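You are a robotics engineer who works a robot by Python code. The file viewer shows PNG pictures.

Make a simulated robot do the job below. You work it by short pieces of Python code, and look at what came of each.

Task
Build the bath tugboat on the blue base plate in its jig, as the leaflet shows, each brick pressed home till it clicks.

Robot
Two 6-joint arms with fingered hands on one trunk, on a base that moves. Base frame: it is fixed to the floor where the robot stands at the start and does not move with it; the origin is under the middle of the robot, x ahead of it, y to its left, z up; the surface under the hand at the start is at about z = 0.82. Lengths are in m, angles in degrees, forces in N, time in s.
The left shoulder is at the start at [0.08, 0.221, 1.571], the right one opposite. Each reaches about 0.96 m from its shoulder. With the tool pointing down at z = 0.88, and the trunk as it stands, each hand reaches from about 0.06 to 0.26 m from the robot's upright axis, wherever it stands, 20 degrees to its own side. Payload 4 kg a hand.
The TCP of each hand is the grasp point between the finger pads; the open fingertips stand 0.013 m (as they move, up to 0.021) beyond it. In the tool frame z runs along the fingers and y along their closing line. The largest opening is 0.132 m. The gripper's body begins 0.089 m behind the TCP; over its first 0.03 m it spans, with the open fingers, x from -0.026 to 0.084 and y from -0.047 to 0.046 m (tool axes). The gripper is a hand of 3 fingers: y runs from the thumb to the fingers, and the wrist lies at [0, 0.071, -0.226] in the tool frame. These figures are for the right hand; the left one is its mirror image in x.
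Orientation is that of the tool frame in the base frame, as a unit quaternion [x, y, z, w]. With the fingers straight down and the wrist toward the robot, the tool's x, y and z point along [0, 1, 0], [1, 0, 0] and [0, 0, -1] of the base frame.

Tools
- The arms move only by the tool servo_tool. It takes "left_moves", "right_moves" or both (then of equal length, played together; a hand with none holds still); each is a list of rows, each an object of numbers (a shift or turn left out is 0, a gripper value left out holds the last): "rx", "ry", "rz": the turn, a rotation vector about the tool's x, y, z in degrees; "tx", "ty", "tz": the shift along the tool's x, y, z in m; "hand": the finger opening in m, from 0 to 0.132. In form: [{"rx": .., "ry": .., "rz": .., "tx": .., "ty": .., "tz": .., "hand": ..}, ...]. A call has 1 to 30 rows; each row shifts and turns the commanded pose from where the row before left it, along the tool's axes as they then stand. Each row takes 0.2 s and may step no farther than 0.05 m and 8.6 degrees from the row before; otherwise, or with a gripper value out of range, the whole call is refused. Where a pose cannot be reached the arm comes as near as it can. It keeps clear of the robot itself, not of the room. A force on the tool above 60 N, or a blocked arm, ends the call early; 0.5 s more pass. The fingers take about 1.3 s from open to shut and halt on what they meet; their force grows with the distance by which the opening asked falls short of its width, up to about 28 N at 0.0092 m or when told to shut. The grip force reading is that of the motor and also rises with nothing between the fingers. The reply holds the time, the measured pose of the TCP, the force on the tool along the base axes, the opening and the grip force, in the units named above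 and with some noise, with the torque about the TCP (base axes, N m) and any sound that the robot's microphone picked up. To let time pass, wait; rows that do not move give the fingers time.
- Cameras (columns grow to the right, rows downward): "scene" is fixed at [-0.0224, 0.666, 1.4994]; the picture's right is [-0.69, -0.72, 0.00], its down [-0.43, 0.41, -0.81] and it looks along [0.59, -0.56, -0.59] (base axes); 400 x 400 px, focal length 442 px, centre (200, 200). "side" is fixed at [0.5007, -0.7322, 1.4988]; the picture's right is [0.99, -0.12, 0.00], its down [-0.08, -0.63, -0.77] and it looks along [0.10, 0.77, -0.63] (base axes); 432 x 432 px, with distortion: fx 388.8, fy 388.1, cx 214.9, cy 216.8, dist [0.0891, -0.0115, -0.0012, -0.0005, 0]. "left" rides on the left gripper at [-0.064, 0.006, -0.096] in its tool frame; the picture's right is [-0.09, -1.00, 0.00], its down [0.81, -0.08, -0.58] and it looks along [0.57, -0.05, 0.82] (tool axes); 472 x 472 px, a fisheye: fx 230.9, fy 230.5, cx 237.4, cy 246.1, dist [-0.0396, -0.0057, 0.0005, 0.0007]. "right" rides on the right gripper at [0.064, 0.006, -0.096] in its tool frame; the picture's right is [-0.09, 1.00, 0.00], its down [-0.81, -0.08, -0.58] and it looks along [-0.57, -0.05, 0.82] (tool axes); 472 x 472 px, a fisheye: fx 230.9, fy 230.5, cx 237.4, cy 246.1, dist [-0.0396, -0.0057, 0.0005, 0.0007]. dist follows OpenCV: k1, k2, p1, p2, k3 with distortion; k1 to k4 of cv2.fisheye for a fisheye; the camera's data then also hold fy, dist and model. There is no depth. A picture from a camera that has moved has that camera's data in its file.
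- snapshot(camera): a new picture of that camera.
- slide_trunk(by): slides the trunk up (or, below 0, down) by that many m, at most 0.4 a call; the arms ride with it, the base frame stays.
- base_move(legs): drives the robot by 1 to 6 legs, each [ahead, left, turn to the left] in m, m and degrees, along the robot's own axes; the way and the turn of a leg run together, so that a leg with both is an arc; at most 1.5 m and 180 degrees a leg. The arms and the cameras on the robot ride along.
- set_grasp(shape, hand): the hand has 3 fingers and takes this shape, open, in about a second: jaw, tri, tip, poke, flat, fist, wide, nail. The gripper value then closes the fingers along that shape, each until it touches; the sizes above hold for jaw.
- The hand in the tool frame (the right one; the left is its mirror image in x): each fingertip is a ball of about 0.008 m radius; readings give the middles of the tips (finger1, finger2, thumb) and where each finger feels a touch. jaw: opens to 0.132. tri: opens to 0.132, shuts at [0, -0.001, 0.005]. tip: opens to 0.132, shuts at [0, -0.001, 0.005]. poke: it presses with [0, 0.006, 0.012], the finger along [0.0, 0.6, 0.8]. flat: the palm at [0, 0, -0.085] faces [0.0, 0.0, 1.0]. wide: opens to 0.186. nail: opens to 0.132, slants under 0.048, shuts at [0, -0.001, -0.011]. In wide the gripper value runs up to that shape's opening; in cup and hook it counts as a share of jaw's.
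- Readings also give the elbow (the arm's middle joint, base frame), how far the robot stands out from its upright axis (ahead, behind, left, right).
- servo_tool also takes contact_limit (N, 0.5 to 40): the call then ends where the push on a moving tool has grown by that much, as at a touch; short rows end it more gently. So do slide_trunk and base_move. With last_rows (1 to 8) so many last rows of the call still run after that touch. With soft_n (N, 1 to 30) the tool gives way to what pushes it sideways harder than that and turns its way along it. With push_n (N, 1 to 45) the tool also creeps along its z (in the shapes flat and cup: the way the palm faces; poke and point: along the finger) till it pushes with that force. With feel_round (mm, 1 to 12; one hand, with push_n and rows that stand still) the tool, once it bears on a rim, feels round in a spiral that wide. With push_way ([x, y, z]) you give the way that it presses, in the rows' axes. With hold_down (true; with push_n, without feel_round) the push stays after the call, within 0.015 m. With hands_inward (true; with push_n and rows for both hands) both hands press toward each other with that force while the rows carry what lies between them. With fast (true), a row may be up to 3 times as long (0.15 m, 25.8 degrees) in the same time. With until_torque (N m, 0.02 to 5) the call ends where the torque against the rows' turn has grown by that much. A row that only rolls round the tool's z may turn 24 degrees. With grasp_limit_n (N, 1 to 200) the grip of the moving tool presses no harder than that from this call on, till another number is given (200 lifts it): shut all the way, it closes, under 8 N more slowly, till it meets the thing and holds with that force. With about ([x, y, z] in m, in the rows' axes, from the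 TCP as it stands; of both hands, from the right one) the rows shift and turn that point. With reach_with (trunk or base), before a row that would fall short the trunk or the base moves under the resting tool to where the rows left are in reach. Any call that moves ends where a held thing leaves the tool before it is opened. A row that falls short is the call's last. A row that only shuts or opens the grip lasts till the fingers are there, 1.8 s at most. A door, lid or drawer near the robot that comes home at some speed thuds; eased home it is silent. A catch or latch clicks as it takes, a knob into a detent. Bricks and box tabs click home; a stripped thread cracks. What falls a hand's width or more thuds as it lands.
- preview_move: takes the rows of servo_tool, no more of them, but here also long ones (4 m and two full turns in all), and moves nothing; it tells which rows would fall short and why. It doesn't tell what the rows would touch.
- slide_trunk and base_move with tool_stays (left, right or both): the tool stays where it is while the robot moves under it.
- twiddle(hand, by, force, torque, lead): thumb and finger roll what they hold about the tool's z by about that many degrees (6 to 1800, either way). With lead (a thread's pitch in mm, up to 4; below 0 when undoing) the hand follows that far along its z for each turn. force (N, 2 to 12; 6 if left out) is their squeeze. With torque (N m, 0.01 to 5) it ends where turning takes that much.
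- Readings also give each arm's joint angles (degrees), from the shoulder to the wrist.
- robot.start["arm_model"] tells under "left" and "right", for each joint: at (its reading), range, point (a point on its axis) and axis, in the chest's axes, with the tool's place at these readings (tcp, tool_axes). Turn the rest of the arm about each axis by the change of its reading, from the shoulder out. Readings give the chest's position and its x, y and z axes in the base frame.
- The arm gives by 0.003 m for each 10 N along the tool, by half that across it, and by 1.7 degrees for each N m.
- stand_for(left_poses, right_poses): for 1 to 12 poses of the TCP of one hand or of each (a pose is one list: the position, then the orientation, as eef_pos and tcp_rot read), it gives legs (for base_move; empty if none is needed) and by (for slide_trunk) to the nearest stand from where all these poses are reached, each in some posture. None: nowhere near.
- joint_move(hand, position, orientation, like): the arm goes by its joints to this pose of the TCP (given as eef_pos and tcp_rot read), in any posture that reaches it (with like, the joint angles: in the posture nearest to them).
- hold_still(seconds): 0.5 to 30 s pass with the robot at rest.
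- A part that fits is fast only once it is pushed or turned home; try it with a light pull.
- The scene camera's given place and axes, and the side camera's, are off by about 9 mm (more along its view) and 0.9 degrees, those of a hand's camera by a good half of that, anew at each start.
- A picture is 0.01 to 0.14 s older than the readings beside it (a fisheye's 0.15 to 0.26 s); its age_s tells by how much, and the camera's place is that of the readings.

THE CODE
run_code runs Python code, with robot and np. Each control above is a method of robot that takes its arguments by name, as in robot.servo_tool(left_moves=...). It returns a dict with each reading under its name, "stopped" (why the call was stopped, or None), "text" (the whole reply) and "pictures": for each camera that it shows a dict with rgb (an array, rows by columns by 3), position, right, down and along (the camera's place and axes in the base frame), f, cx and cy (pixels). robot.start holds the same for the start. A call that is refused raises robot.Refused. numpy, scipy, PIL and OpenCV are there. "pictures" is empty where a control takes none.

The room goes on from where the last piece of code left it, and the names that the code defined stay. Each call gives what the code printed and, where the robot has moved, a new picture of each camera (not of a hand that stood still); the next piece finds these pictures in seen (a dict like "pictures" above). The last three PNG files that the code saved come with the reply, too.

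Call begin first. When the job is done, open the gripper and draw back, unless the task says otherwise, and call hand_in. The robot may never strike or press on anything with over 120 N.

Request:
begin()

```text
The code runs in /workdir/runs/start0.
time: 0.0
left_eef_pos: [0.7278, 0.22, 1.0404]
left_tcp_rot: [0.685, 0.685, 0.175, 0.175]
left_force: [-0.3, 0.3, -1.5]
left_torque: [-0.02, 0.03, 0.01]
left_opening: 0.1319
left_grip_force: 0.1
left_shape: jaw
left_fingertips: [[-0.0118, 0.0733, 0.0049], [0.0126, 0.0743, 0.0053], [-0.0003, -0.0752, 0.0035]]
left_joint angles: [0.0, 36.6, 0.0, 56.8, 0.0, -104.6, 0.0]
left_elbow: [0.3341, 0.221, 1.293]
right_eef_pos: [0.6592, -0.1756, 1.0331]
right_tcp_rot: [0.707, 0.707, -0.001, 0.0]
right_force: [-0.5, -0.6, -0.3]
right_torque: [-0.01, -0.02, -0.03]
right_opening: 0.1318
right_grip_force: 0.1
right_shape: jaw
right_fingertips: [[0.0115, 0.074, 0.0047], [-0.0118, 0.074, 0.0044], [-0.0006, -0.0754, 0.0039]]
right_joint angles: [-3.9, 53.6, 0.0, 22.5, 2.8, -115.9, 4.3]
right_elbow: [0.4036, -0.1971, 1.3822]
trunk travel left (down, up): [-0.824, 0.016]
robot x, y, heading: [0.001, 0.0011, -0.1]
stands out: [0.807, 0.29, 0.293, 0.297]
chest position: [0.0057, -0.0002, 1.5715]
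chest axes: [[1.0, 0.0, -0.0039], [0.0, 1.0, -0.0001], [0.0039, 0.0001, 1.0]]
at 0 s; pictures: scene, right, left, side
```

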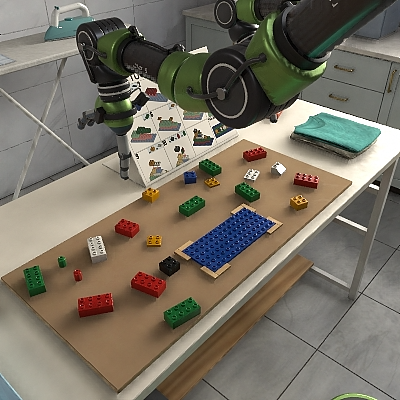

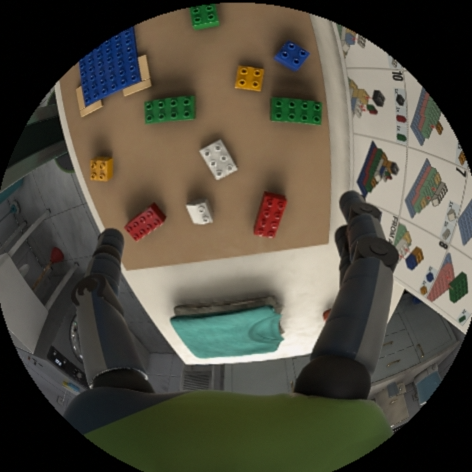

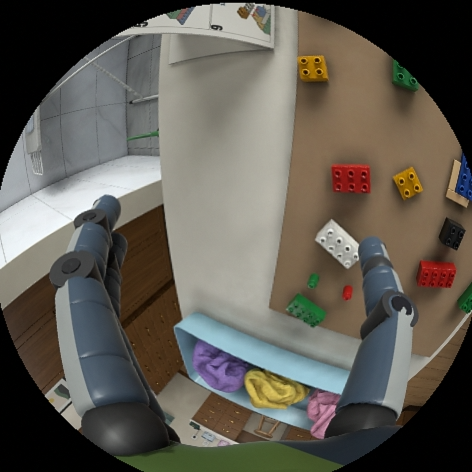

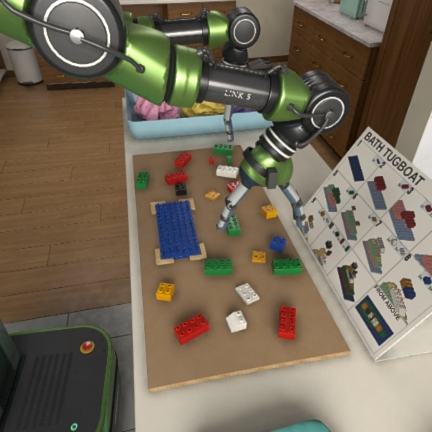

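```python
import numpy as np, cv2, json, os
from PIL import Image
print(robot.start.keys())
for k,v in robot.start['pictures'].items():
    print(k, {kk:(vv if kk!='rgb' else vv.shape) for kk,vv in v.items()})
print(json.dumps(robot.start['arm_model'], default=lambda o: o.tolist())[:3000])
def save(img,name,scale=2,crop=None):
    if crop: img=img[crop[1]:crop[3],crop[0]:crop[2]]
    im=cv2.resize(img,None,fx=scale,fy=scale,interpolation=cv2.INTER_CUBIC)
    Image.fromarray(im).save(name)
save(robot.start['pictures']['side']['rgb'],'a.png',6,(290,115,432,370))
save(robot.start['pictures']['scene']['rgb'],'b.png',3)
print(os.getcwd(), os.listdir('.'))
```

```text
dict_keys(['stopped', 'text', 'time', 'left_eef_pos', 'left_tcp_rot', 'left_force', 'left_torque', 'left_opening', 'left_grip_force', 'left_shape', 'left_fingertips', 'left_joint angles', 'left_elbow', 'right_eef_pos', 'right_tcp_rot', 'right_force', 'right_torque', 'right_opening', 'right_grip_force', 'right_shape', 'right_fingertips', 'right_joint angles', 'right_elbow', 'trunk travel left (down, up)', 'robot x, y, heading', 'stands out', 'chest position', 'chest axes', 'pictures', 'arm_model'])
scene {'position': array([-0.0224,  0.666 ,  1.4994]), 'right': array([-0.6894, -0.7243,  0.    ]), 'down': array([-0.4264,  0.4059, -0.8083]), 'along': array([ 0.5855, -0.5573, -0.5887]), 'f': 441.8, 'cx': 200.0, 'cy': 200.0, 'age_s': 0.095, 'rgb': (400, 400, 3)}
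right {'position': array([ 0.6651, -0.1115,  1.1283]), 'right': array([ 0.9958, -0.092 , -0.0016]), 'down': array([-0.0743, -0.8147,  0.5751]), 'along': array([-0.0542, -0.5726, -0.8181]), 'f': 230.9, 'cx': 237.4, 'cy': 246.1, 'fy': 230.5, 'dist': array([-0.0396, -0.0057,  0.0005,  0.0007]), 'model': 'fisheye', 'age_s': 0.161, 'rgb': (472, 472, 3)}
left {'position': array([0.6874, 0.157 , 1.1277]), 'right': array([-0.8739, -0.0924, -0.4773]), 'down': array([-0.3418,  0.8149,  0.4681]), 'along': array([ 0.3456,  0.5722, -0.7437]), 'f': 230.9, 'cx': 237.4, 'cy': 246.1, 'fy': 230.5, 'dist': array([-0.0396, -0.0057,  0.0005,  0.0007]), 'model': 'fisheye', 'age_s': 0.213, 'rgb': (472, 472, 3)}
side {'position': array([ 0.5007, -0.7322,  1.4988]), 'right': array([ 0.9925, -0.1226,  0.    ]), 'down': array([-0.0775, -0.6273, -0.7749]), 'along': array([ 0.095 ,  0.769 , -0.6321]), 'f': 388.8, 'cx': 214.9, 'cy': 216.8, 'fy': 388.1, 'dist': array([ 0.0891, -0.0115, -0.0012, -0.0005,  0.    ]), 'model': 'radial', 'age_s': 0.094, 'rgb': (432, 432, 3)}
{"left": {"at": [0.0, 36.62, 0.0, 56.76, 0.0, -104.58, -0.01], "range": [[-107.0, 107.0], [-66.0, 124.0], [0.0, 0.0], [2.0, 147.0], [-164.0, 164.0], [-115.0, 115.0], [-172.0, 172.0]], "point": [[0.0735, 0.2206, 0.1041], [0.0739, 0.2206, 0.0005], [0.1414, 0.2206, -0.0896], [0.3291, 0.2206, -0.2769], [0.4407, 0.2206, -0.3079], [0.6728, 0.2206, -0.2933], [0.6595, 0.2206, -0.362]], "axis": [[-0.0039, -0.0001, 1.0], [0.0, -1.0, -0.0001], [0.0, 0.0, 0.0], [0.0, -1.0, -0.0001], [-0.998, 0.0001, -0.0628], [0.0, -1.0, -0.0002], [0.1904, -0.0002, 0.9817]], "slides": [false, false, false, false, false, false, false], "tcp": [0.7205, 0.2207, -0.5249], "tool_axes": [[0.0001, 1.0, 0.0002], [0.8744, -0.0002, 0.4852], [0.4852, 0.0001, -0.8744]]}, "right":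 {"at": [-3.94, 53.61, 0.0, 22.48, 2.81, -115.87, 4.25], "range": [[-107.0, 107.0], [-66.0, 124.0], [0.0, 0.0], [2.0, 147.0], [-164.0, 164.0], [-115.0, 115.0], [-172.0, 172.0]], "point": [[0.0735, -0.2211, 0.104], [0.0739, -0.221, 0.0004], [0.1645, -0.2148, -0.066], [0.3983, -0.1987, -0.1903], [0.4954, -0.192, -0.253], [0.7208, -0.1765, -0.3081], [0.6761, -0.1765, -0.362]], "axis": [[0.0039, 0.0001, -1.0], [0.0688, -0.9976, 0.0001], [0.0, 0.0, 0.0], [0.0688, -0.9976, 0.0001], [0.9693, 0.0668, -0.2367], [0.0571, -0.9972, -0.0475], [-0.6381, 0.0001, -0.7699]], "slides": [false, false, false, false, false, false, false], "tcp": [0.6515, -0.1765, -0.5341], "tool_axes": [[0.0, 1.0, 0.0001], [1.0, 0.0, 0.0061], [0.0061, 0.0001, -1.0]]}}
/workdir/runs/start0 ['now.json', '.link', '.new', 'a.png', '.mark', '.shown', 'printed.txt', 'pics', 'b.png']
at 0 s; pictures: a.png, b.png
```

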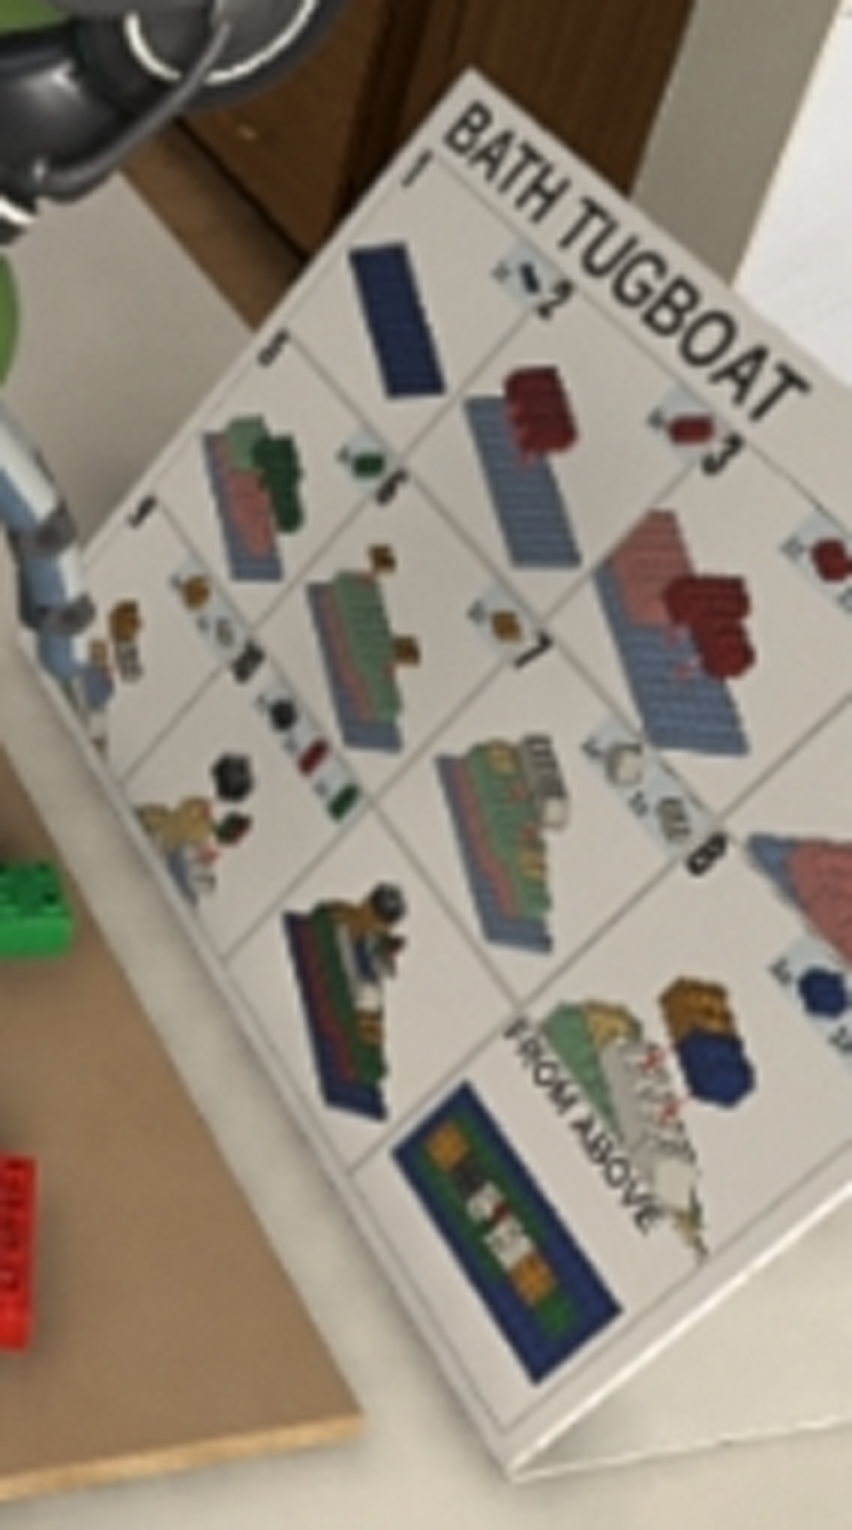

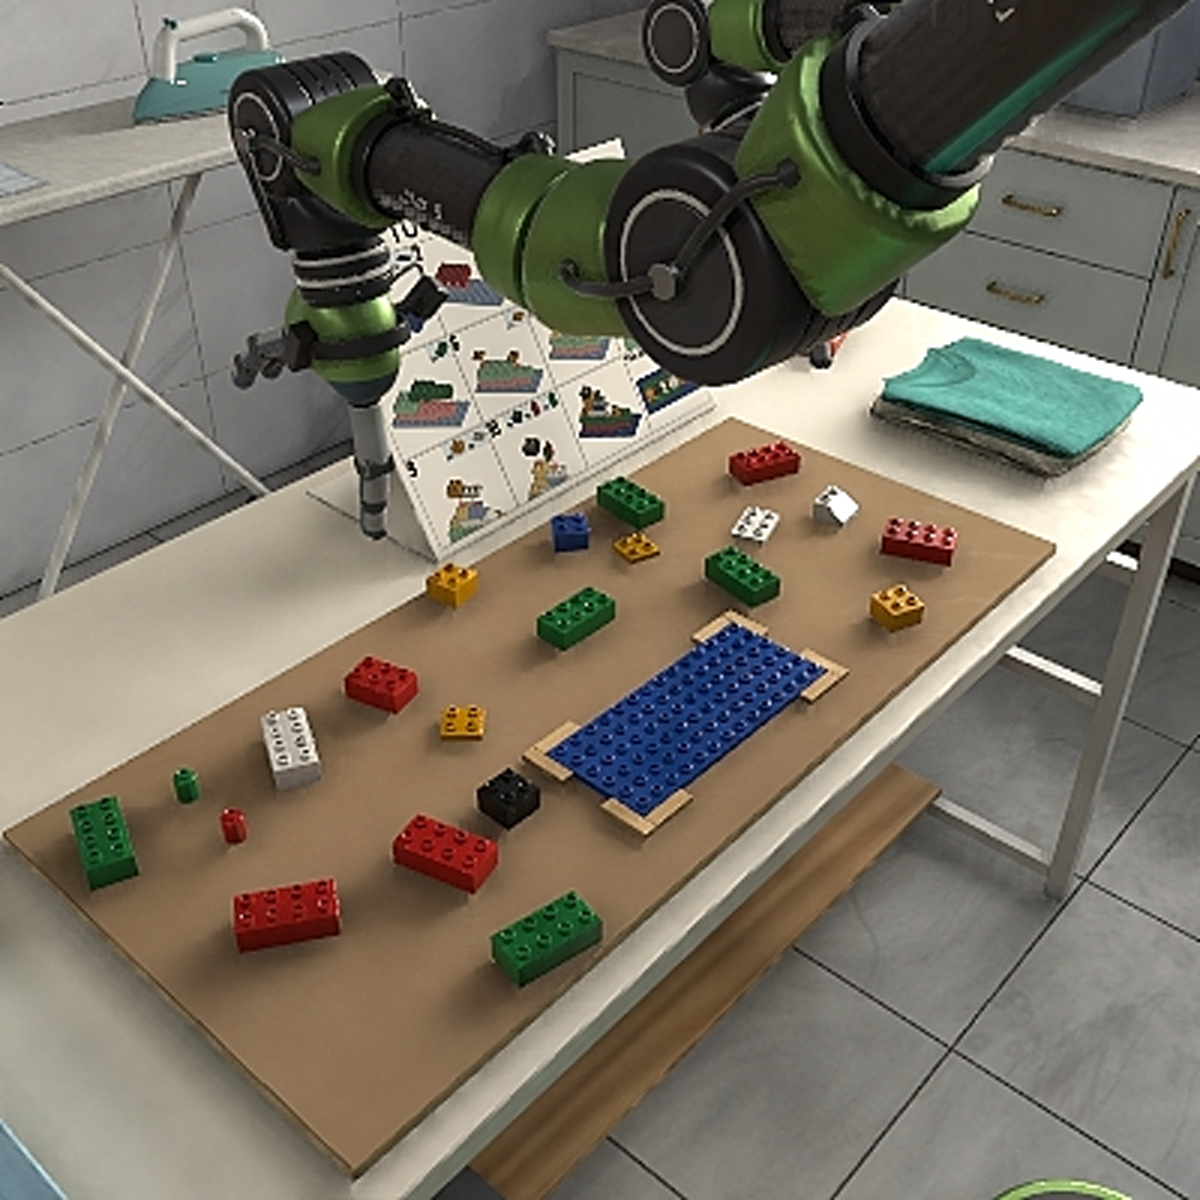

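```python
from scipy.spatial.transform import Rotation as Rot
def camR(c):
    R=np.stack([c['right'],c['down'],c['along']],1).astype(float)
    u,s,vt=np.linalg.svd(R); return u@vt
def K_of(c): return np.array([[c['f'],0,c['cx']],[0,c.get('fy',c['f']),c['cy']],[0,0,1.]])
def proj_cam(c,Pc):
    Pc=np.atleast_2d(Pc).astype(float)
    m=c.get('model')
    if m=='fisheye':
        r=np.hypot(Pc[:,0],Pc[:,1]); th=np.arctan2(r,Pc[:,2]); k=c['dist']
        td=th*(1+k[0]*th**2+k[1]*th**4+k[2]*th**6+k[3]*th**8)
        s=td/np.maximum(r,1e-12)
        x=Pc[:,0]*s;y=Pc[:,1]*s
    else:
        x=Pc[:,0]/Pc[:,2];y=Pc[:,1]/Pc[:,2]
        if m=='radial':
            k1,k2,p1,p2,k3=c['dist']; r2=x*x+y*y; f=1+k1*r2+k2*r2**2+k3*r2**3
            x,y=x*f+2*p1*x*y+p2*(r2+2*x*x), y*f+p1*(r2+2*y*y)+2*p2*x*y
    return np.stack([c['f']*x+c['cx'],c.get('fy',c['f'])*y+c['cy']],1)
def proj(c,P):
    P=np.atleast_2d(P); return proj_cam(c,(P-c['position'])@camR(c))
def ray_cam(c,uv):
    uv=np.atleast_2d(uv).astype(float)
    x=(uv[:,0]-c['cx'])/c['f'];y=(uv[:,1]-c['cy'])/c.get('fy',c['f'])
    m=c.get('model')
    if m=='fisheye':
        td=np.hypot(x,y);th=td.copy();k=c['dist']
        for i in range(20):
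            f=th*(1+k[0]*th**2+k[1]*th**4+k[2]*th**6+k[3]*th**8)-td
            df=1+3*k[0]*th**2+5*k[1]*th**4+7*k[2]*th**6+9*k[3]*th**8
            th-=f/df
        s=np.sin(th)/np.maximum(td,1e-12)
        d=np.stack([x*s,y*s,np.cos(th)],1)
    else:
        if m=='radial':
            p=cv2.undistortPoints(uv.reshape(-1,1,2),K_of(c),np.array(c['dist'])).reshape(-1,2);x,y=p[:,0],p[:,1]
        d=np.stack([x,y,np.ones_like(x)],1)
    return d/np.linalg.norm(d,axis=1,keepdims=True)
def ray(c,uv): return ray_cam(c,uv)@camR(c).T
def onz(c,uv,z):
    d=ray(c,uv); t=(z-c['position'][2])/d[:,2]; return c['position']+d*t[:,None]
def tri(obs):
    A=np.zeros((3,3));b=np.zeros(3)
    for c,uv in obs:
        d=ray(c,uv)[0];M=np.eye(3)-np.outer(d,d);A+=M;b+=M@c['position']
    p=np.linalg.solve(A,b); return p,[np.round(proj(c,p)[0]-uv,1) for c,uv in obs]
def ortho(c,x0,x1,y0,y1,z,res=0.0005):
    # picture: up = +x, left = +y
    xs=np.arange(x1,x0,-res);ys=np.arange(y1,y0,-res)
    X,Y=np.meshgrid(xs,ys,indexing='ij');P=np.stack([X.ravel(),Y.ravel(),np.full(X.size,z)],1)
    uv=proj(c,P).reshape(X.shape+(2,)).astype(np.float32)
    return cv2.remap(c['rgb'],uv[...,0],uv[...,1],cv2.INTER_CUBIC)
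np.set_printoptions(precision=4,suppress=True,linewidth=160)
S=robot.start['pictures']
print('leaflet bottom right',tri([(S['scene'],(717/3,408/3)),(S['side'],(290+512/6,115+1477/6))]))
print('leaflet top right?',onz(S['scene'],(620/3,140/3),1.05))
print('board corner',tri([(S['scene'],(729/3,417/3)),(S['side'],(290+362/6,115+1412/6))]))
print('board corner',tri([(S['scene'],(1055/3,547/3)),(S['side'],(149,388))]))
print('leaflet bl',onz(S['scene'],(437/3,563/3),0.82))
print('plate', onz(S['scene'],np.array([[548,753],[645,817],[828,672],[735,621]])/3,0.83))
Image.fromarray(ortho(S['scene'],0.3,0.9,-0.45,0.5,0.835,0.001)).save('a.png')
Image.fromarray(ortho(S['side'],0.3,0.9,-0.45,0.5,0.835,0.001)).save('b.png')
```

```text
leaflet bottom right (array([ 0.8591, -0.3538,  0.7929]), [array([-0.5, -0.4]), array([-0.8,  0.7])])
leaflet top right? [[ 1.0321 -0.3681  1.05  ]]
board corner (array([ 0.8188, -0.3312,  0.8035]), [array([0.1, 0.1]), array([ 0.2, -0.2])])
board corner (array([ 0.43  , -0.3601,  0.8056]), [array([1.4, 0.4]), array([ 2. , -1.1])])
leaflet bl [[0.7963 0.0905 0.82  ]]
plate [[ 0.5305  0.1929  0.83  ]
 [ 0.4346  0.1875  0.83  ]
 [ 0.4471 -0.0322  0.83  ]
 [ 0.5435 -0.0291  0.83  ]]
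at 0 s; pictures: a.png, b.png
```

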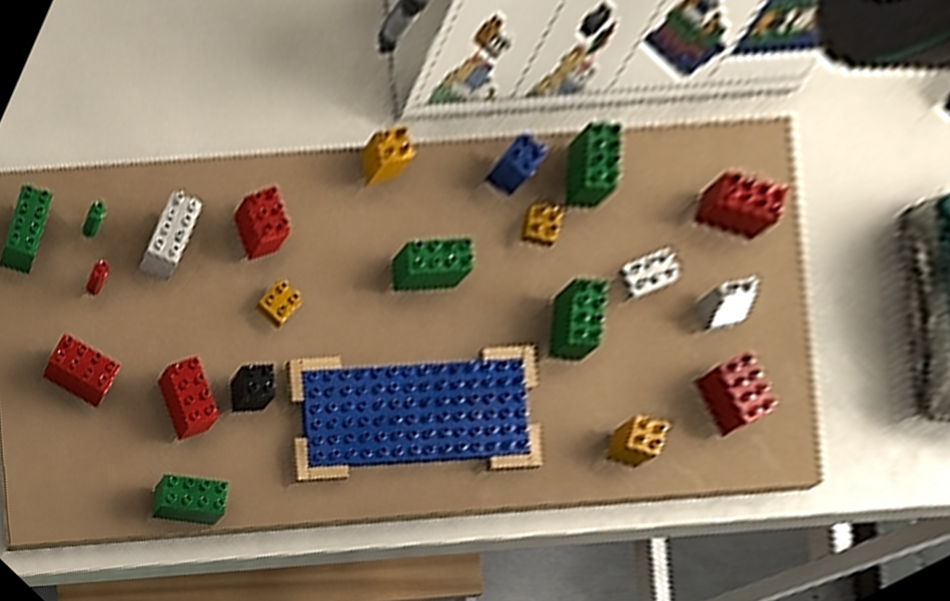

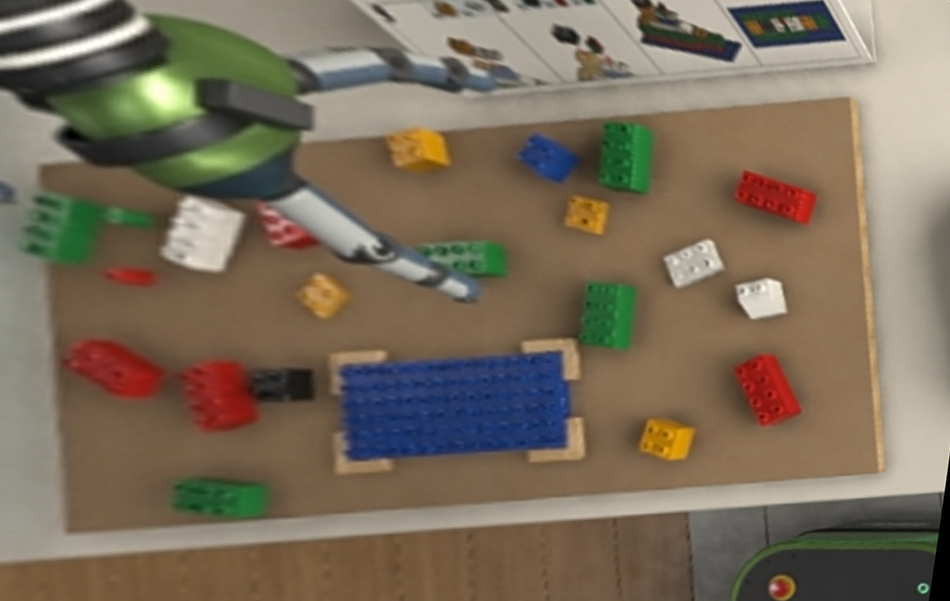

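```python
import pickle, time
ST={'r':robot.start}
def upd(r):
    ST['r']=r; return r
def pose(h):
    r=ST['r']; return np.array(r[h+'_eef_pos'],float), Rot.from_quat(r[h+'_tcp_rot']).as_matrix()
def Rdown(yaw,tilt=None):
    # tool z down, tool y pointing at heading yaw (deg, base frame)
    a=np.radians(yaw); y=np.array([np.cos(a),np.sin(a),0]);z=np.array([0,0,-1.]);x=np.cross(y,z)
    return np.stack([x,y,z],1)
def mkrows(p0,R0,p1,R1,step=0.04,astep=7.5,nmin=1):
    rv=Rot.from_matrix(R0.T@R1).as_rotvec()
    n=int(max(nmin,np.ceil(np.linalg.norm(p1-p0)/step),np.ceil(np.degrees(np.linalg.norm(rv))/astep)))
    rows=[];R=R0.copy();dR=Rot.from_rotvec(rv/n).as_matrix()
    for i in range(n):
        t=R.T@((p1-p0)/n); d=np.degrees(rv/n)
        rows.append(dict(tx=float(t[0]),ty=float(t[1]),tz=float(t[2]),rx=float(d[0]),ry=float(d[1]),rz=float(d[2])))
        R=R@dR
    return rows
def brief(r,h):
    p=np.array(r[h+'_eef_pos']);R=Rot.from_quat(r[h+'_tcp_rot']).as_matrix()
    print(f"t={r['time']:.1f} {h} p={p} yaw={np.degrees(np.arctan2(R[1,1],R[0,1])):.1f} z={R[:,2]} F={r[h+'_force']} T={r[h+'_torque']} open={r[h+'_opening']} g={r[h+'_grip_force']} stop={r['stopped']}")
def servo(h,rows,**kw):
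    r=upd(robot.servo_tool(**{h+'_moves':rows},**kw)); return r
def preview(h,wps):
    p,R=pose(h);rows=[]
    for p1,R1 in wps:
        rows+=mkrows(p,R,np.array(p1,float),R1,step=0.15,astep=30);p,R=np.array(p1,float),R1
    r=robot.preview_move(**{h+'_moves':rows}); print(r['text'])
preview('left',[([0.55,0.36,1.10],Rdown(0)),([0.55,0.36,1.10],Rdown(-90)),([0.55,0.36,1.10],Rdown(-179))])
preview('left',[([0.55,0.36,1.10],Rdown(0)),([0.55,0.36,1.10],Rdown(90)),([0.55,0.36,1.10],Rdown(179))])
preview('right',[([0.6,-0.2,1.08],Rdown(0)),([0.6,-0.2,1.08],Rdown(90))])
preview('right',[([0.6,-0.2,1.05],Rdown(45)),([0.6,-0.2,1.08],Rdown(90))])
```

```text
left hand would fall short: row 1, 2, 3, 4, 5, 6, 8 (row 1: joint 5 at its end (1 is at the shoulder); short by 0.064 m and 8.0 degrees; another posture of the arm reaches the last pose; with reach_with the robot looks for a place from which the rows are in reach)
left fingertips at the last pose, as now bent (base frame): [[0.475, 0.372, 1.097], [0.475, 0.348, 1.097], [0.624, 0.362, 1.097]]
left hand would fall short: row 1, 2, 3, 4, 5, 6, 7, 8 (row 1: joint 5 at its end (1 is at the shoulder); short by 0.064 m and 8.0 degrees; another posture of the arm reaches the last pose; with reach_with the robot looks for a place from which the rows are in reach)
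left fingertips at the last pose, as now bent (base frame): [[0.475, 0.374, 1.097], [0.475, 0.35, 1.097], [0.624, 0.36, 1.097]]
right hand would fall short: row 1, 2, 3, 4 (row 1: joint 5 at its end (1 is at the shoulder); short by 0.079 m and 0.0 degrees; another posture of the arm reaches the last pose; with reach_with the robot looks for a place from which the rows are in reach)
right fingertips at the last pose, as now bent (base frame): [[0.584, -0.127, 1.076], [0.608, -0.127, 1.076], [0.596, -0.276, 1.077]]
right hand would fall short: row 1, 2, 3, 4 (row 1: joint 5 at its end (1 is at the shoulder); short by 0.032 m and 21.0 degrees; another posture of the arm reaches the last pose; with reach_with the robot looks for a place from which the rows are in reach)
right fingertips at the last pose, as now bent (base frame): [[0.584, -0.127, 1.076], [0.608, -0.127, 1.076], [0.596, -0.276, 1.077]]
at 0 s; pictures: scene, side
```

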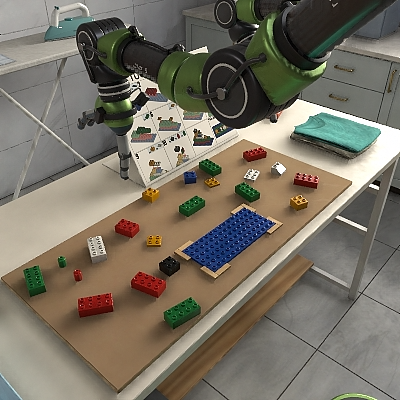

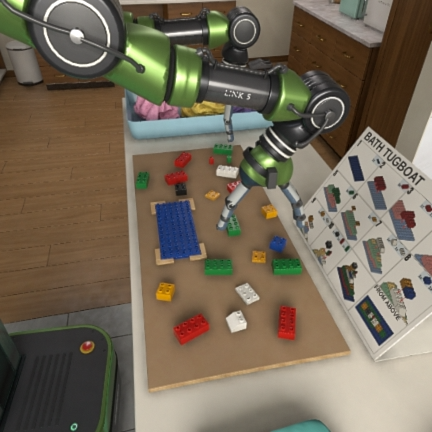

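```python
from scipy.optimize import least_squares
AM=robot.start['arm_model']
def chest():
    r=ST['r'];return np.array(r['chest position'],float),np.array(r['chest axes'],float).T
def fk(h,q,ch=None,allpts=False):
    m=AM[h];T=np.eye(4);pts=[]
    for i in range(7):
        ax=np.array(m['axis'][i],float);pt=np.array(m['point'][i],float)
        pts.append(T[:3,:3]@pt+T[:3,3])
        if np.linalg.norm(ax)<0.5: continue
        Ri=Rot.from_rotvec(ax/np.linalg.norm(ax)*np.radians(q[i]-m['at'][i])).as_matrix()
        Ti=np.eye(4);Ti[:3,:3]=Ri;Ti[:3,3]=pt-Ri@pt;T=T@Ti
    p=T[:3,:3]@np.array(m['tcp'])+T[:3,3];R=T[:3,:3]@np.array(m['tool_axes']).T
    cp,cR=ch or chest()
    if allpts: return np.array([cp+cR@x for x in pts])
    return cp+cR@p,cR@R
IDX=[0,1,3,4,5,6]
def ik(h,p,R,q0,ch=None):
    rg=np.array(AM[h]['range'])[IDX]
    def f(x):
        q=np.zeros(7);q[IDX]=x;pp,RR=fk(h,q,ch)
        return np.r_[(pp-p)*10,Rot.from_matrix(RR@R.T).as_rotvec()]
    x0=np.clip(np.array(q0,float)[IDX],rg[:,0]+.01,rg[:,1]-.01)
    s=least_squares(f,x0,bounds=(rg[:,0],rg[:,1]),x_scale=50,max_nfev=60)
    q=np.zeros(7);q[IDX]=s.x;return q,np.linalg.norm(s.fun)
for h in ['left','right']:
    print(fk(h,robot.start[h+'_joint angles']),pose(h))
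for h,p in [('right',[0.495,0.05,0.84]),('left',[0.495,0.05,0.84]),('right',[0.72,-0.25,0.83]),('left',[0.70,0.45,0.83])]:
  for cz in [1.57,1.45]:
    ch=(np.array([0.005,0,cz]),np.eye(3))
    print(h,p,cz)
    for sgn in (1,-1):
      q=np.array([0,40,0,50,0,-30,0.]);
      best=None
      for q6 in (-170,170):
        qq,e=ik(h,np.array(p),Rdown(180+sgn*30),[0,40,0,50,0,-40,q6],ch)
        if best is None or e<best[1]: best=(qq,e)
      q=best[0]
      for yaw in [180+sgn*a for a in (0,30,60,90,120)]:
        q2,e=ik(h,np.array(p),Rdown(yaw),q,ch);print('  ',yaw,np.round(q2),round(e,3))
        if e<1e-3:q=q2
```

```text
(array([0.7241, 0.2205, 1.0438]), array([[-0.0001,  0.8763,  0.4818],
       [ 1.    , -0.    ,  0.0001],
       [ 0.0001,  0.4818, -0.8763]])) (array([0.7278, 0.22  , 1.0404]), array([[ 0.    ,  0.8775,  0.4796],
       [ 1.    ,  0.    ,  0.    ],
       [ 0.    ,  0.4796, -0.8775]]))
(array([ 0.6551, -0.1773,  1.0349]), array([[ 0.0013,  1.    ,  0.0019],
       [ 1.    , -0.0013, -0.0007],
       [-0.0007,  0.0019, -1.    ]])) (array([ 0.6592, -0.1756,  1.0331]), array([[-0.    ,  1.    , -0.0014],
       [ 1.    , -0.    , -0.0014],
       [-0.0014, -0.0014, -1.    ]]))
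right [0.495, 0.05, 0.84] 1.57
   180 [ -38.   14.    0.   56.  -36.  -43. -121.] 0.0
   210 [ -34.   12.    0.   59.   -6.  -31. -172.] 0.008
   240 [ -40.   10.    0.   59.  -22.  -25. -172.] 0.411
   270 [ -26.   19.    0.   49. -136.   57.  -85.] 0.0
   300 [ -25.   29.    0.   33. -138.   72. -112.] 0.0
   180 [-38.  14.   0.  56. 144.  43.  59.] 0.0
   150 [-41.  21.   0.  46. 136.  61.  91.] 0.0
   120 [-41.  32.   0.  28. 139.  74. 118.] 0.0
   90 [-39.  40.   0.  12. 150.  78. 143.] 0.077
   60 [-37.  41.   0.  12. 164.  83. 162.] 0.149
right [0.495, 0.05, 0.84] 1.45
   180 [ -38.    9.    0.   84.  -27.  -62. -136.] 0.0
   210 [ -35.    7.    0.   87.   -6.  -54. -172.] 0.038
   240 [ -41.    3.    0.   88.  -18.  -47. -172.] 0.504
   270 [ -46.   -5.    0.   87.  -38.  -25. -172.] 0.922
   300 [ -25.   19.    0.   71. -140.   93.  -94.] 0.0
   180 [ -38.    9.    0.   84.  -27.  -62. -136.] 0.0
   150 [ -41.   14.    0.   78.  -38.  -79. -106.] 0.0
   120 [-41.  20.   0.  69. -39. -96. -81.] 0.0
   90 [ -39.   26.    0.   59.  -32. -110.  -55.] 0.0
   60 [ -36.   31.    0.   51.  -17. -115.  -29.] 0.127
left [0.495, 0.05, 0.84] 1.57
   180 [ -26.    4.    0.   69.  -27.  -40. -138.] 0.0
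   210 [ -30.    9.    0.   63.  -41.  -57. -101.] 0.0
   240 [-31.  16.   0.  54. -41. -75. -76.] 0.0
   270 [-30.  24.   0.  42. -34. -89. -52.] 0.0
   300 [-27.  33.   0.  26. -20. -94. -28.] 0.0
   180 [-16.   2.   0.  70.  19. -29. 172.] 0.352
   150 [-21.   4.   0.  70.  10. -34. 164.] 0.0
   120 [-16.   6.   0.  66.  37. -48. 117.] 0.0
   90 [-14.  12.   0.  59.  43. -67.  88.] 0.0
   60 [-14.  20.   0.  48.  38. -83.  63.] 0.0
left [0.495, 0.05, 0.84] 1.45
   180 [ -26.    0.    0.   94.  -19.  -59. -149.] 0.0
   210 [ -30.    4.    0.   90.  -35.  -75. -116.] 0.0
   240 [-31.  10.   0.  83. -40. -93. -91.] 0.0
   270 [ -30.   16.    0.   75.  -36. -109.  -66.] 0.0
   300 [ -27.   15.    0.   76.  -24. -115.  -42.] 0.163
   180 [-15.  -3.   0.  96.  16. -49. 172.] 0.429
   150 [-21.  -1.   0.  95.   7. -55. 169.] 0.0
   120 [-16.   2.   0.  92.  29. -66. 131.] 0.0
   90 [-14.   7.   0.  86.  39. -84. 103.] 0.0
   60 [ -14.   13.    0.   79.   39. -102.   78.] 0.0
right [0.72, -0.25, 0.83] 1.57
   180 [  3.  39.   0.  12. -86.   1. -96.] 0.355
   210 [   5.   39.    0.   12. -102.   18. -105.] 0.395
   240 [   6.   40.    0.   12. -115.   32. -118.] 0.486
   270 [   6.   41.    0.   12. -129.   44. -133.] 0.593
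   300 [   6.   41.    0.   12. -145.   53. -148.] 0.689
   180 [ 3. 39.  0. 12. 89. -1. 89.] 0.355
   150 [  1.  39.   0.  12. 100.  15. 103.] 0.384
   120 [ -1.  40.   0.  12. 113.  30. 116.] 0.468
   90 [ -1.  40.   0.  12. 127.  42. 130.] 0.575
   60 [ -0.  41.   0.  12. 142.  51. 145.] 0.674
right [0.72, -0.25, 0.83] 1.45
   180 [  3.  34.   0.  43.   6. -38. 172.] 0.029
   210 [  6.  38.   0.  37.  32. -46. 127.] 0.0
   240 [  8.  51.   0.  12.  46. -54.  86.] 0.037
   270 [  8.  51.   0.  12.  42. -67.  63.] 0.172
   300 [  7.  52.   0.  12.  31. -77.  42.] 0.29
   180 [   1.   34.    0.   43.   -8.  -38. -172.] 0.107
   150 [  -1.   37.    0.   39.  -28.  -44. -134.] 0.0
   120 [ -3.  51.   0.  12. -46. -52. -91.] 0.013
   90 [ -3.  51.   0.  12. -43. -65. -67.] 0.149
   60 [ -2.  52.   0.  12. -33. -75. -46.] 0.272
left [0.7, 0.45, 0.83] 1.57
   180 [  22.   39.    0.   12.  -86.   10. -111.] 0.492
   210 [  20.   39.    0.   12. -110.   -5.  -62.] 0.48
   240 [ 18.  40.   0.  12. -80. -20. -67.] 0.53
   270 [ 17.  40.   0.  12. -64. -33. -56.] 0.621
   300 [ 17.  41.   0.  12. -49. -43. -43.] 0.721
   180 [ 22.  39.   0.  12.  94. -10.  69.] 0.492
   150 [ 23.  40.   0.  12.  74. -24.  63.] 0.559
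   120 [ 23.  40.   0.  12.  59. -37.  51.] 0.657
   90 [ 23.  41.   0.  12.  43. -47.  37.] 0.755
   60 [ 22.  42.   0.  12.  25. -54.  22.] 0.831
left [0.7, 0.45, 0.83] 1.45
   180 [  17.   55.    0.    2.  -20.  -18. -172.] 0.299
   210 [  19.   42.    0.   30.  -13.  -33. -161.] 0.0
   240 [  16.   51.    0.   12.  -44.  -39. -107.] 0.026
   270 [ 15.  51.   0.  12. -47. -54. -79.] 0.152
   300 [ 15.  52.   0.  12. -40. -66. -57.] 0.284
   180 [ 23.  56.   0.   2.  36. -25. 129.] 0.016
   150 [ 25.  51.   0.  12.  47. -45.  96.] 0.068
   120 [ 26.  51.   0.  12.  46. -58.  71.] 0.2
   90 [ 25.  52.   0.  12.  36. -69.  50.] 0.327
   60 [ 23.  52.   0.  12.  23. -77.  29.] 0.422
at 0 s; pictures: none, as the robot has not moved
```

```python
def qnow(h): return np.array(ST['r'][h+'_joint angles'],float)
def jposes(h,q1,n=25):
    q0=qnow(h);return [fk(h,q0+(q1-q0)*t) for t in np.linspace(0,1,n+1)[1:]]
def rows_via(h,wps,step=0.04,astep=7.5,start=None):
    p,R=start or pose(h);rows=[]
    for p1,R1 in wps:
        p1=np.array(p1,float);rows+=mkrows(p,R,p1,R1,step,astep);p,R=p1,R1
    return rows
def run_rows(h,rows,**kw):
    for i in range(0,len(rows),30):
        r=servo(h,rows[i:i+30],**kw)
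        if r['stopped']: print('STOPPED',r['stopped']);break
    return r
qL,e=ik('left',np.array([0.52,0.36,1.08]),Rdown(220),[0,30,0,70,-20,-80,-100]);print(qL,e)
qR,e=ik('right',np.array([0.58,-0.18,1.08]),Rdown(140),[0,30,0,70,-20,-80,-100]);print(qR,e)
for h,q in (('left',qL),('right',qR)):
    W=jposes(h,q,24)
    print(h,np.array([w[0] for w in W[::3]]))
    rows=rows_via(h,W,astep=8.4);print(len(rows))
    print(robot.preview_move(**{h+'_moves':rows[:30]})['text'])
```

```text
[  13.7174    4.8759    0.      109.1187  -16.9399  -77.5839 -155.532 ] 3.057836861536644e-10
[ -10.99     13.2114    0.       98.355   -30.1191  -84.5658 -133.4593] 2.2685681730119053e-15
left [[0.7253 0.2195 1.0449]
 [0.721  0.2176 1.0497]
 [0.7057 0.219  1.0547]
 [0.681  0.2258 1.0581]
 [0.6497 0.2398 1.0596]
 [0.6146 0.2622 1.0604]
 [0.5783 0.2932 1.0629]
 [0.5427 0.3315 1.0705]]
24
every row is in reach
left fingertips at the last pose, as now bent (base frame): [[0.455, 0.322, 1.077], [0.47, 0.304, 1.077], [0.576, 0.409, 1.077]]
right [[ 0.663  -0.1703  1.0307]
 [ 0.6793 -0.1498  1.0239]
 [ 0.6839 -0.1323  1.0234]
 [ 0.6775 -0.1204  1.0267]
 [ 0.6624 -0.1163  1.0321]
 [ 0.6416 -0.1214  1.0394]
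 [ 0.6183 -0.1363  1.0496]
 [ 0.595  -0.1601  1.0652]]
24
right hand would fall short: row 1 (row 1: joint 5 at its end (1 is at the shoulder); short by 0.003 m and 3.0 degrees; another posture of the arm reaches the last pose; with reach_with the robot looks for a place from which the rows are in reach)
right fingertips at the last pose, as now bent (base frame): [[0.512, -0.143, 1.076], [0.528, -0.124, 1.076], [0.634, -0.229, 1.077]]
at 0 s; pictures: scene, side
```

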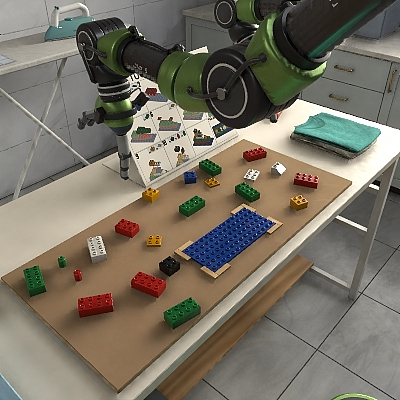

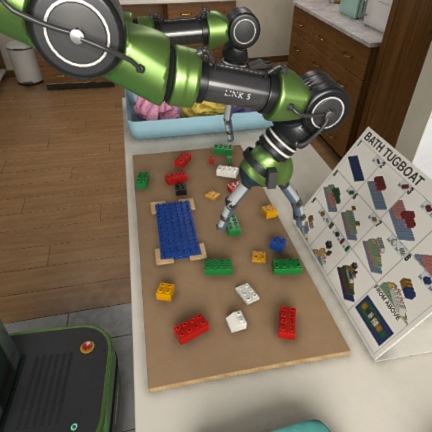

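```python
r=run_rows('left',rows_via('left',jposes('left',qL,24),astep=8.4));brief(r,'left');print(qnow('left'))
r=upd(robot.joint_move(hand='right',position=[0.58,-0.18,1.08],orientation=Rot.from_matrix(Rdown(140)).as_quat().tolist(),like=qR.tolist()));brief(r,'right');print(qnow('right'))
print(r['text'])
```

```text
t=6.0 left p=[0.519  0.3607 1.0816] yaw=-139.8 z=[-0.0017 -0.0036 -1.    ] F=[-0.1, 0.0, 0.6] T=[0.01, -0.01, -0.03] open=0.1319 g=0.0 stop=None
[  13.8    4.4    0.   110.4  -16.9  -78.4 -155.6]
t=9.8 right p=[ 0.5806 -0.1791  1.0794] yaw=140.1 z=[ 0.0036  0.0017 -1.    ] F=[0.3, -0.4, -0.5] T=[0.01, -0.04, -0.02] open=0.1318 g=0.1 stop=None
[ -10.9   12.7    0.    99.3  -30.   -84.6 -133.6]
time: 9.8
left_eef_pos: [0.5189, 0.3606, 1.0816]
left_tcp_rot: [0.907, -0.421, 0.0, 0.002]
left_force: [0.6, -0.2, -0.8]
left_torque: [0.03, 0.0, 0.03]
left_opening: 0.1319
left_grip_force: 0.1
left_shape: jaw
left_fingertips: [[-0.0118, 0.0733, 0.0049], [0.0126, 0.0743, 0.0053], [-0.0003, -0.0752, 0.0035]]
left_joint angles: [13.8, 4.5, 0.0, 110.2, -16.9, -78.4, -155.6]
left_elbow: [0.143, 0.2363, 1.2023]
right_eef_pos: [0.5806, -0.1791, 1.0794]
right_tcp_rot: [-0.423, 0.906, 0.0, 0.002]
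right_force: [0.3, -0.4, -0.5]
right_torque: [0.01, -0.04, -0.02]
right_opening: 0.1318
right_grip_force: 0.1
right_shape: jaw
right_fingertips: [[0.0115, 0.074, 0.0047], [-0.0118, 0.074, 0.0044], [-0.0006, -0.0754, 0.0039]]
right_joint angles: [-10.9, 12.7, 0.0, 99.3, -30.0, -84.6, -133.6]
right_elbow: [0.1966, -0.1995, 1.2166]
trunk travel left (down, up): [-0.824, 0.016]
robot x, y, heading: [0.001, 0.0011, -0.1]
stands out: [0.652, 0.29, 0.431, 0.304]
chest position: [0.0033, 0.0013, 1.5711]
chest axes: [[1.0, 0.0, -0.0023], [0.0, 1.0, -0.0004], [0.0023, 0.0004, 1.0]]
at 10 s; pictures: scene, right, left, side
```

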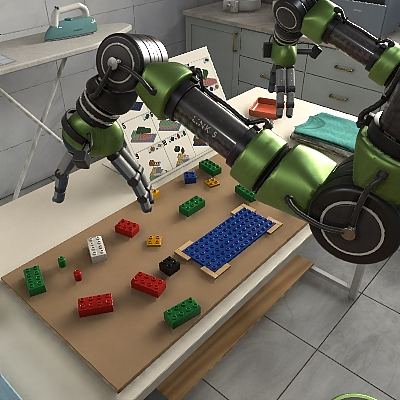

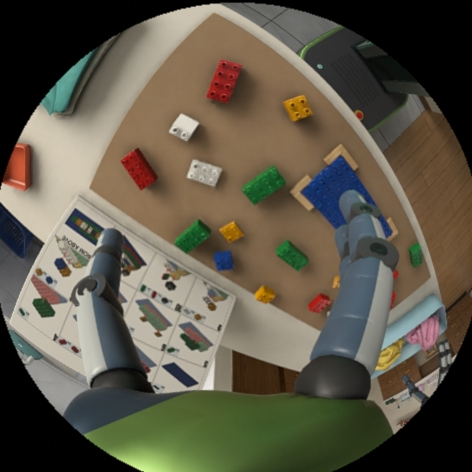

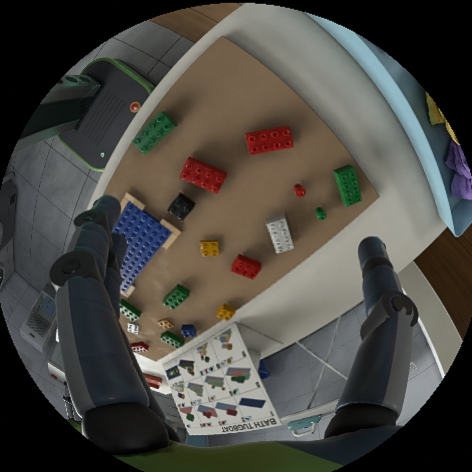

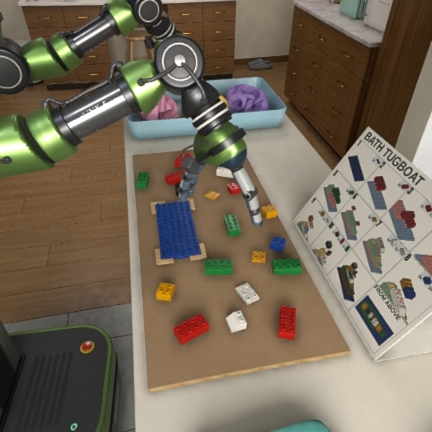

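```python
V1=dict(seen)
Lc,Rc,Sd,Sc=seen['left'],seen['right'],seen['side'],seen['scene']
print('BL',tri([(Lc,(236,322)),(Rc,(236,294)),(S['scene'],(437/3,563/3))]))
print('BR',tri([(Lc,(164,362)),(Rc,(79,195)),(Sd,(375.3,361))]))
print('TL',tri([(Lc,(281,423)),(Sd,(368.3,126.3))]))
print('TR',tri([(Rc,(9,326)),(Sc,(206.7,46.7))]))
print('board FR',tri([(Rc,(90,187)),(Sd,(350.3,350.3)),(Sc,(243,139))]))
print('board NR',tri([(Rc,(215,13)),(Sd,(149,388)),(Sc,(351.7,182.3))]))
print('board NL',tri([(Lc,(223,37)),(Sd,(133,155)),(Sc,(118,390))]))
save(Lc['rgb'],'a.png',2);save(Rc['rgb'],'b.png',2)
```

```text
BL (array([0.8266, 0.0589, 0.803 ]), [array([ 2.1, -4.6]), array([-0.2,  1.1]), array([ 2.7, -3.8])])
BR (array([ 0.8516, -0.3623,  0.8107]), [array([0.4, 0.7]), array([ 0.8, -0.9]), array([-0.2,  0.3])])
TL (array([0.9623, 0.0692, 1.0808]), [array([-0.6, -0.9]), array([ 0.6, -1.3])])
TR (array([ 1.0083, -0.3469,  1.0704]), [array([ 3., -3.]), array([ 0.5, -3.4])])
board FR (array([ 0.8191, -0.3381,  0.807 ]), [array([4.2, 1.5]), array([2.2, 2. ]), array([ 1.5, -1.6])])
board NR (array([ 0.4313, -0.3667,  0.8084]), [array([3.8, 2.3]), array([2.6, 1.6]), array([ 2.4, -1.4])])
board NL (array([0.3658, 0.4807, 0.8085]), [array([ 1.4, -0.2]), array([ 0.3, -0.3]), array([2. , 0.4])])
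at 10 s; pictures: a.png, b.png
```

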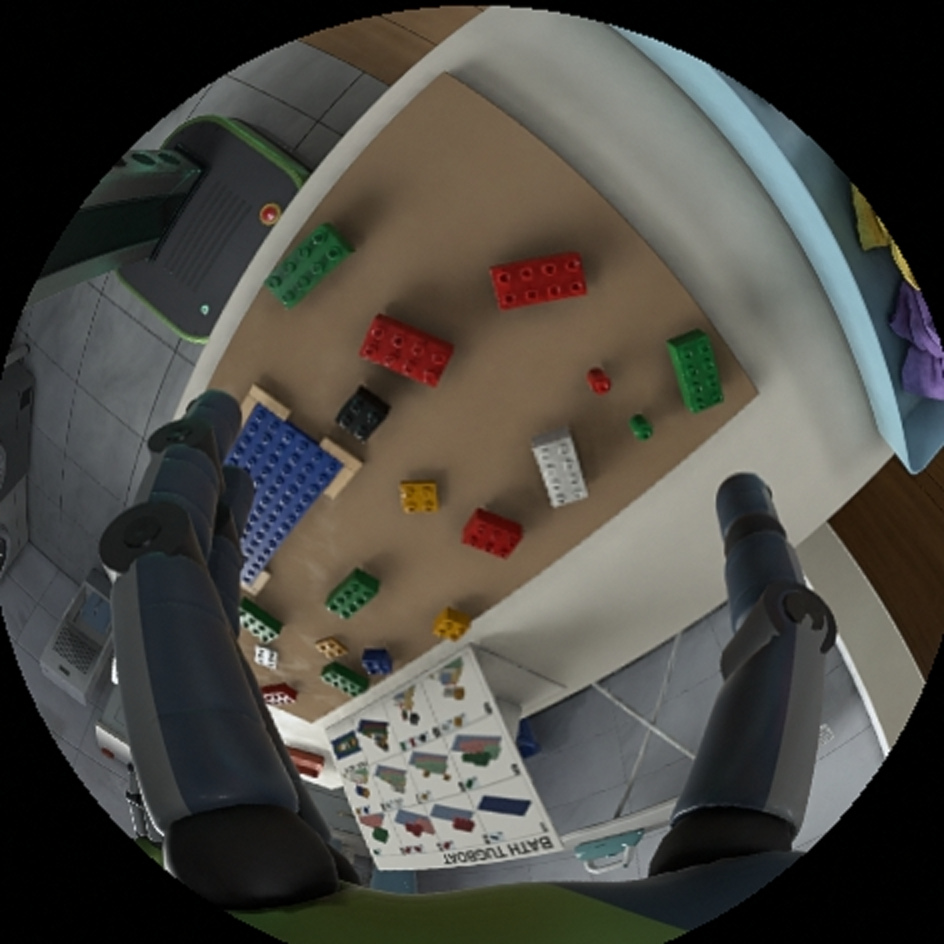

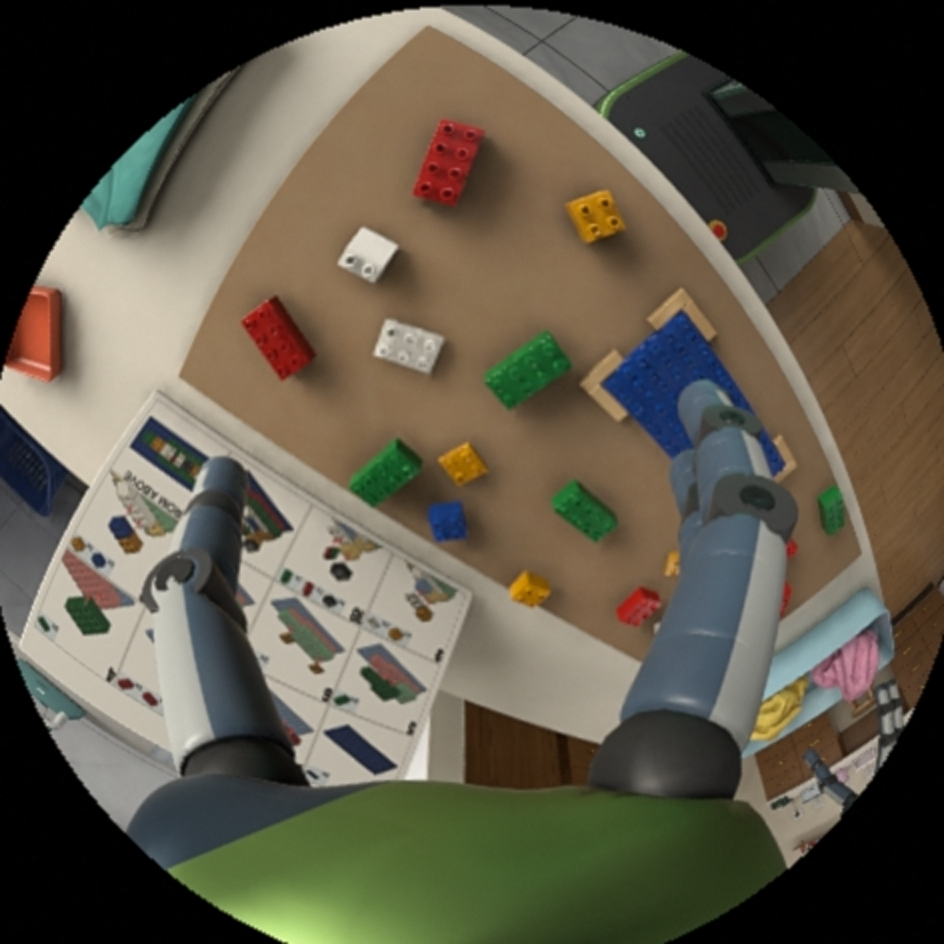

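```python
def cam_in_tool(h,c,r):
    p=np.array(r[h+'_eef_pos']);R=Rot.from_quat(r[h+'_tcp_rot']).as_matrix()
    return R.T@(c['position']-p),R.T@camR(c)
for h in ('left','right'):
    print(cam_in_tool(h,S[h],robot.start));print(cam_in_tool(h,V1[h],ST['r']))
CT={}
for h in ('left','right'):
    a=cam_in_tool(h,S[h],robot.start);b=cam_in_tool(h,V1[h],ST['r'])
    CT[h]=((a[0]+b[0])/2,Rot.from_matrix([a[1],b[1]]).mean().as_matrix())
LO=np.array([0.823,0.06,0.806]);LU=np.array([0.029,-0.42,0]);LU/=np.linalg.norm(LU)
LV=np.array([0.142,0.0098,0.268]);LV-=LU*(LU@LV);LV/=np.linalg.norm(LV);LN=np.cross(LU,LV);print(LN)
def look_pose(h,target,along,dist,roll=0):
    along=np.array(along,float);along/=np.linalg.norm(along)
    up=np.array([0,0,1.]);dn=up-along*(up@along);dn/=np.linalg.norm(dn)   # image down = world up
    dn=Rot.from_rotvec(along*np.radians(roll)).apply(dn)
    rt=np.cross(dn,along);Rc=np.stack([rt,dn,along],1)
    R=Rc@CT[h][1].T;p=target-along*dist-R@CT[h][0];return p,R
for cz in (1.47,1.40):
  ch=(np.array([0.005,0,cz]),np.eye(3))
  for roll in (0,30,-30):
    print(cz,roll)
    for u,v in ((0.06,0.23),(0.37,0.23),(0.06,0.06),(0.37,0.06)):
        p,R=look_pose('right',LO+u*LU+v*LV,-LN,0.16,roll)
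        q,e=ik('right',p,R,qnow('right'),ch);print('  ',p,np.round(q),round(e,3))
```

```text
(array([-0.063 ,  0.0064, -0.096 ]), array([[-0.0924,  0.8149,  0.5722],
       [-0.9957, -0.0754, -0.0534],
       [-0.0004, -0.5747,  0.8184]]))
(array([-0.0642,  0.0067, -0.0974]), array([[-0.0931,  0.816 ,  0.5704],
       [-0.9957, -0.0763, -0.0533],
       [-0.    , -0.5729,  0.8196]]))
(array([ 0.064 ,  0.0058, -0.0953]), array([[-0.092 , -0.8155, -0.5714],
       [ 0.9958, -0.0751, -0.053 ],
       [ 0.0003, -0.5739,  0.819 ]]))
(array([ 0.065 ,  0.0067, -0.0967]), array([[-0.0935, -0.8141, -0.5732],
       [ 0.9956, -0.0762, -0.0542],
       [ 0.0004, -0.5757,  0.8176]]))
[-0.8811 -0.0608  0.4691]
1.47 0
   [0.8948 0.0046 1.0279] [-20.  63.   0.  12. -54. -51. -45.] 0.41
   [ 0.9162 -0.3046  1.0279] [  3.  63.   0.  12. -54. -42. -61.] 0.256
   [ 0.8153 -0.0009  0.8778] [-21.  51.   0.  12. -58. -46. -34.] 0.417
   [ 0.8366 -0.3101  0.8778] [  4.  50.   0.  12. -64. -35. -48.] 0.25
1.47 30
   [0.8948 0.0058 1.0281] [-17.  63.   0.  12. -30. -52. -39.] 0.348
   [ 0.9162 -0.3035  1.0281] [  7.  64.   0.  12. -27. -45. -59.] 0.314
   [0.8153 0.0003 0.878 ] [-18.  51.   0.  12. -33. -45. -31.] 0.333
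   [ 0.8366 -0.309   0.878 ] [  8.  51.   0.  12. -33. -37. -53.] 0.293
1.47 -30
   [0.8951 0.0036 1.0283] [-23.  61.   0.  12. -79. -48. -51.] 0.453
   [ 0.9164 -0.3057  1.0283] [ -0.  60.   0.  12. -84. -38. -58.] 0.21
   [ 0.8155 -0.0019  0.8781] [-24.  49.   0.  12. -83. -46. -39.] 0.503
   [ 0.8369 -0.3112  0.8781] [  1.  48.   0.  12. -96. -36. -41.] 0.26
1.4 0
   [0.8948 0.0046 1.0279] [-21.  69.   0.  12. -51. -60. -51.] 0.284
   [ 0.9162 -0.3046  1.0279] [  2.  69.   0.  12. -48. -51. -70.] 0.127
   [ 0.8153 -0.0009  0.8778] [-23.  57.   0.  12. -54. -58. -42.] 0.193
   [ 0.8366 -0.3101  0.8778] [  2.  57.   0.  12. -53. -48. -62.] 0.009
1.4 30
   [0.8948 0.0058 1.0281] [-17.  70.   0.  12. -27. -62. -44.] 0.224
   [ 0.9162 -0.3035  1.0281] [  7.  70.   0.  12. -22. -55. -66.] 0.195
   [0.8153 0.0003 0.878 ] [-18.  58.   0.  12. -29. -58. -39.] 0.102
   [ 0.8366 -0.309   0.878 ] [  8.  58.   0.  12. -23. -49. -65.] 0.069
1.4 -30
   [0.8951 0.0036 1.0283] [-24.  66.   0.  12. -75. -56. -59.] 0.313
   [ 0.9164 -0.3057  1.0283] [ -2.  66.   0.  12. -76. -47. -70.] 0.057
   [ 0.8155 -0.0019  0.8781] [-27.  54.   0.  12. -78. -57. -47.] 0.275
   [ 0.8369 -0.3112  0.8781] [ -2.  50.   0.  18. -83. -47. -58.] 0.0
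at 10 s; pictures: none, as the robot has not moved
```

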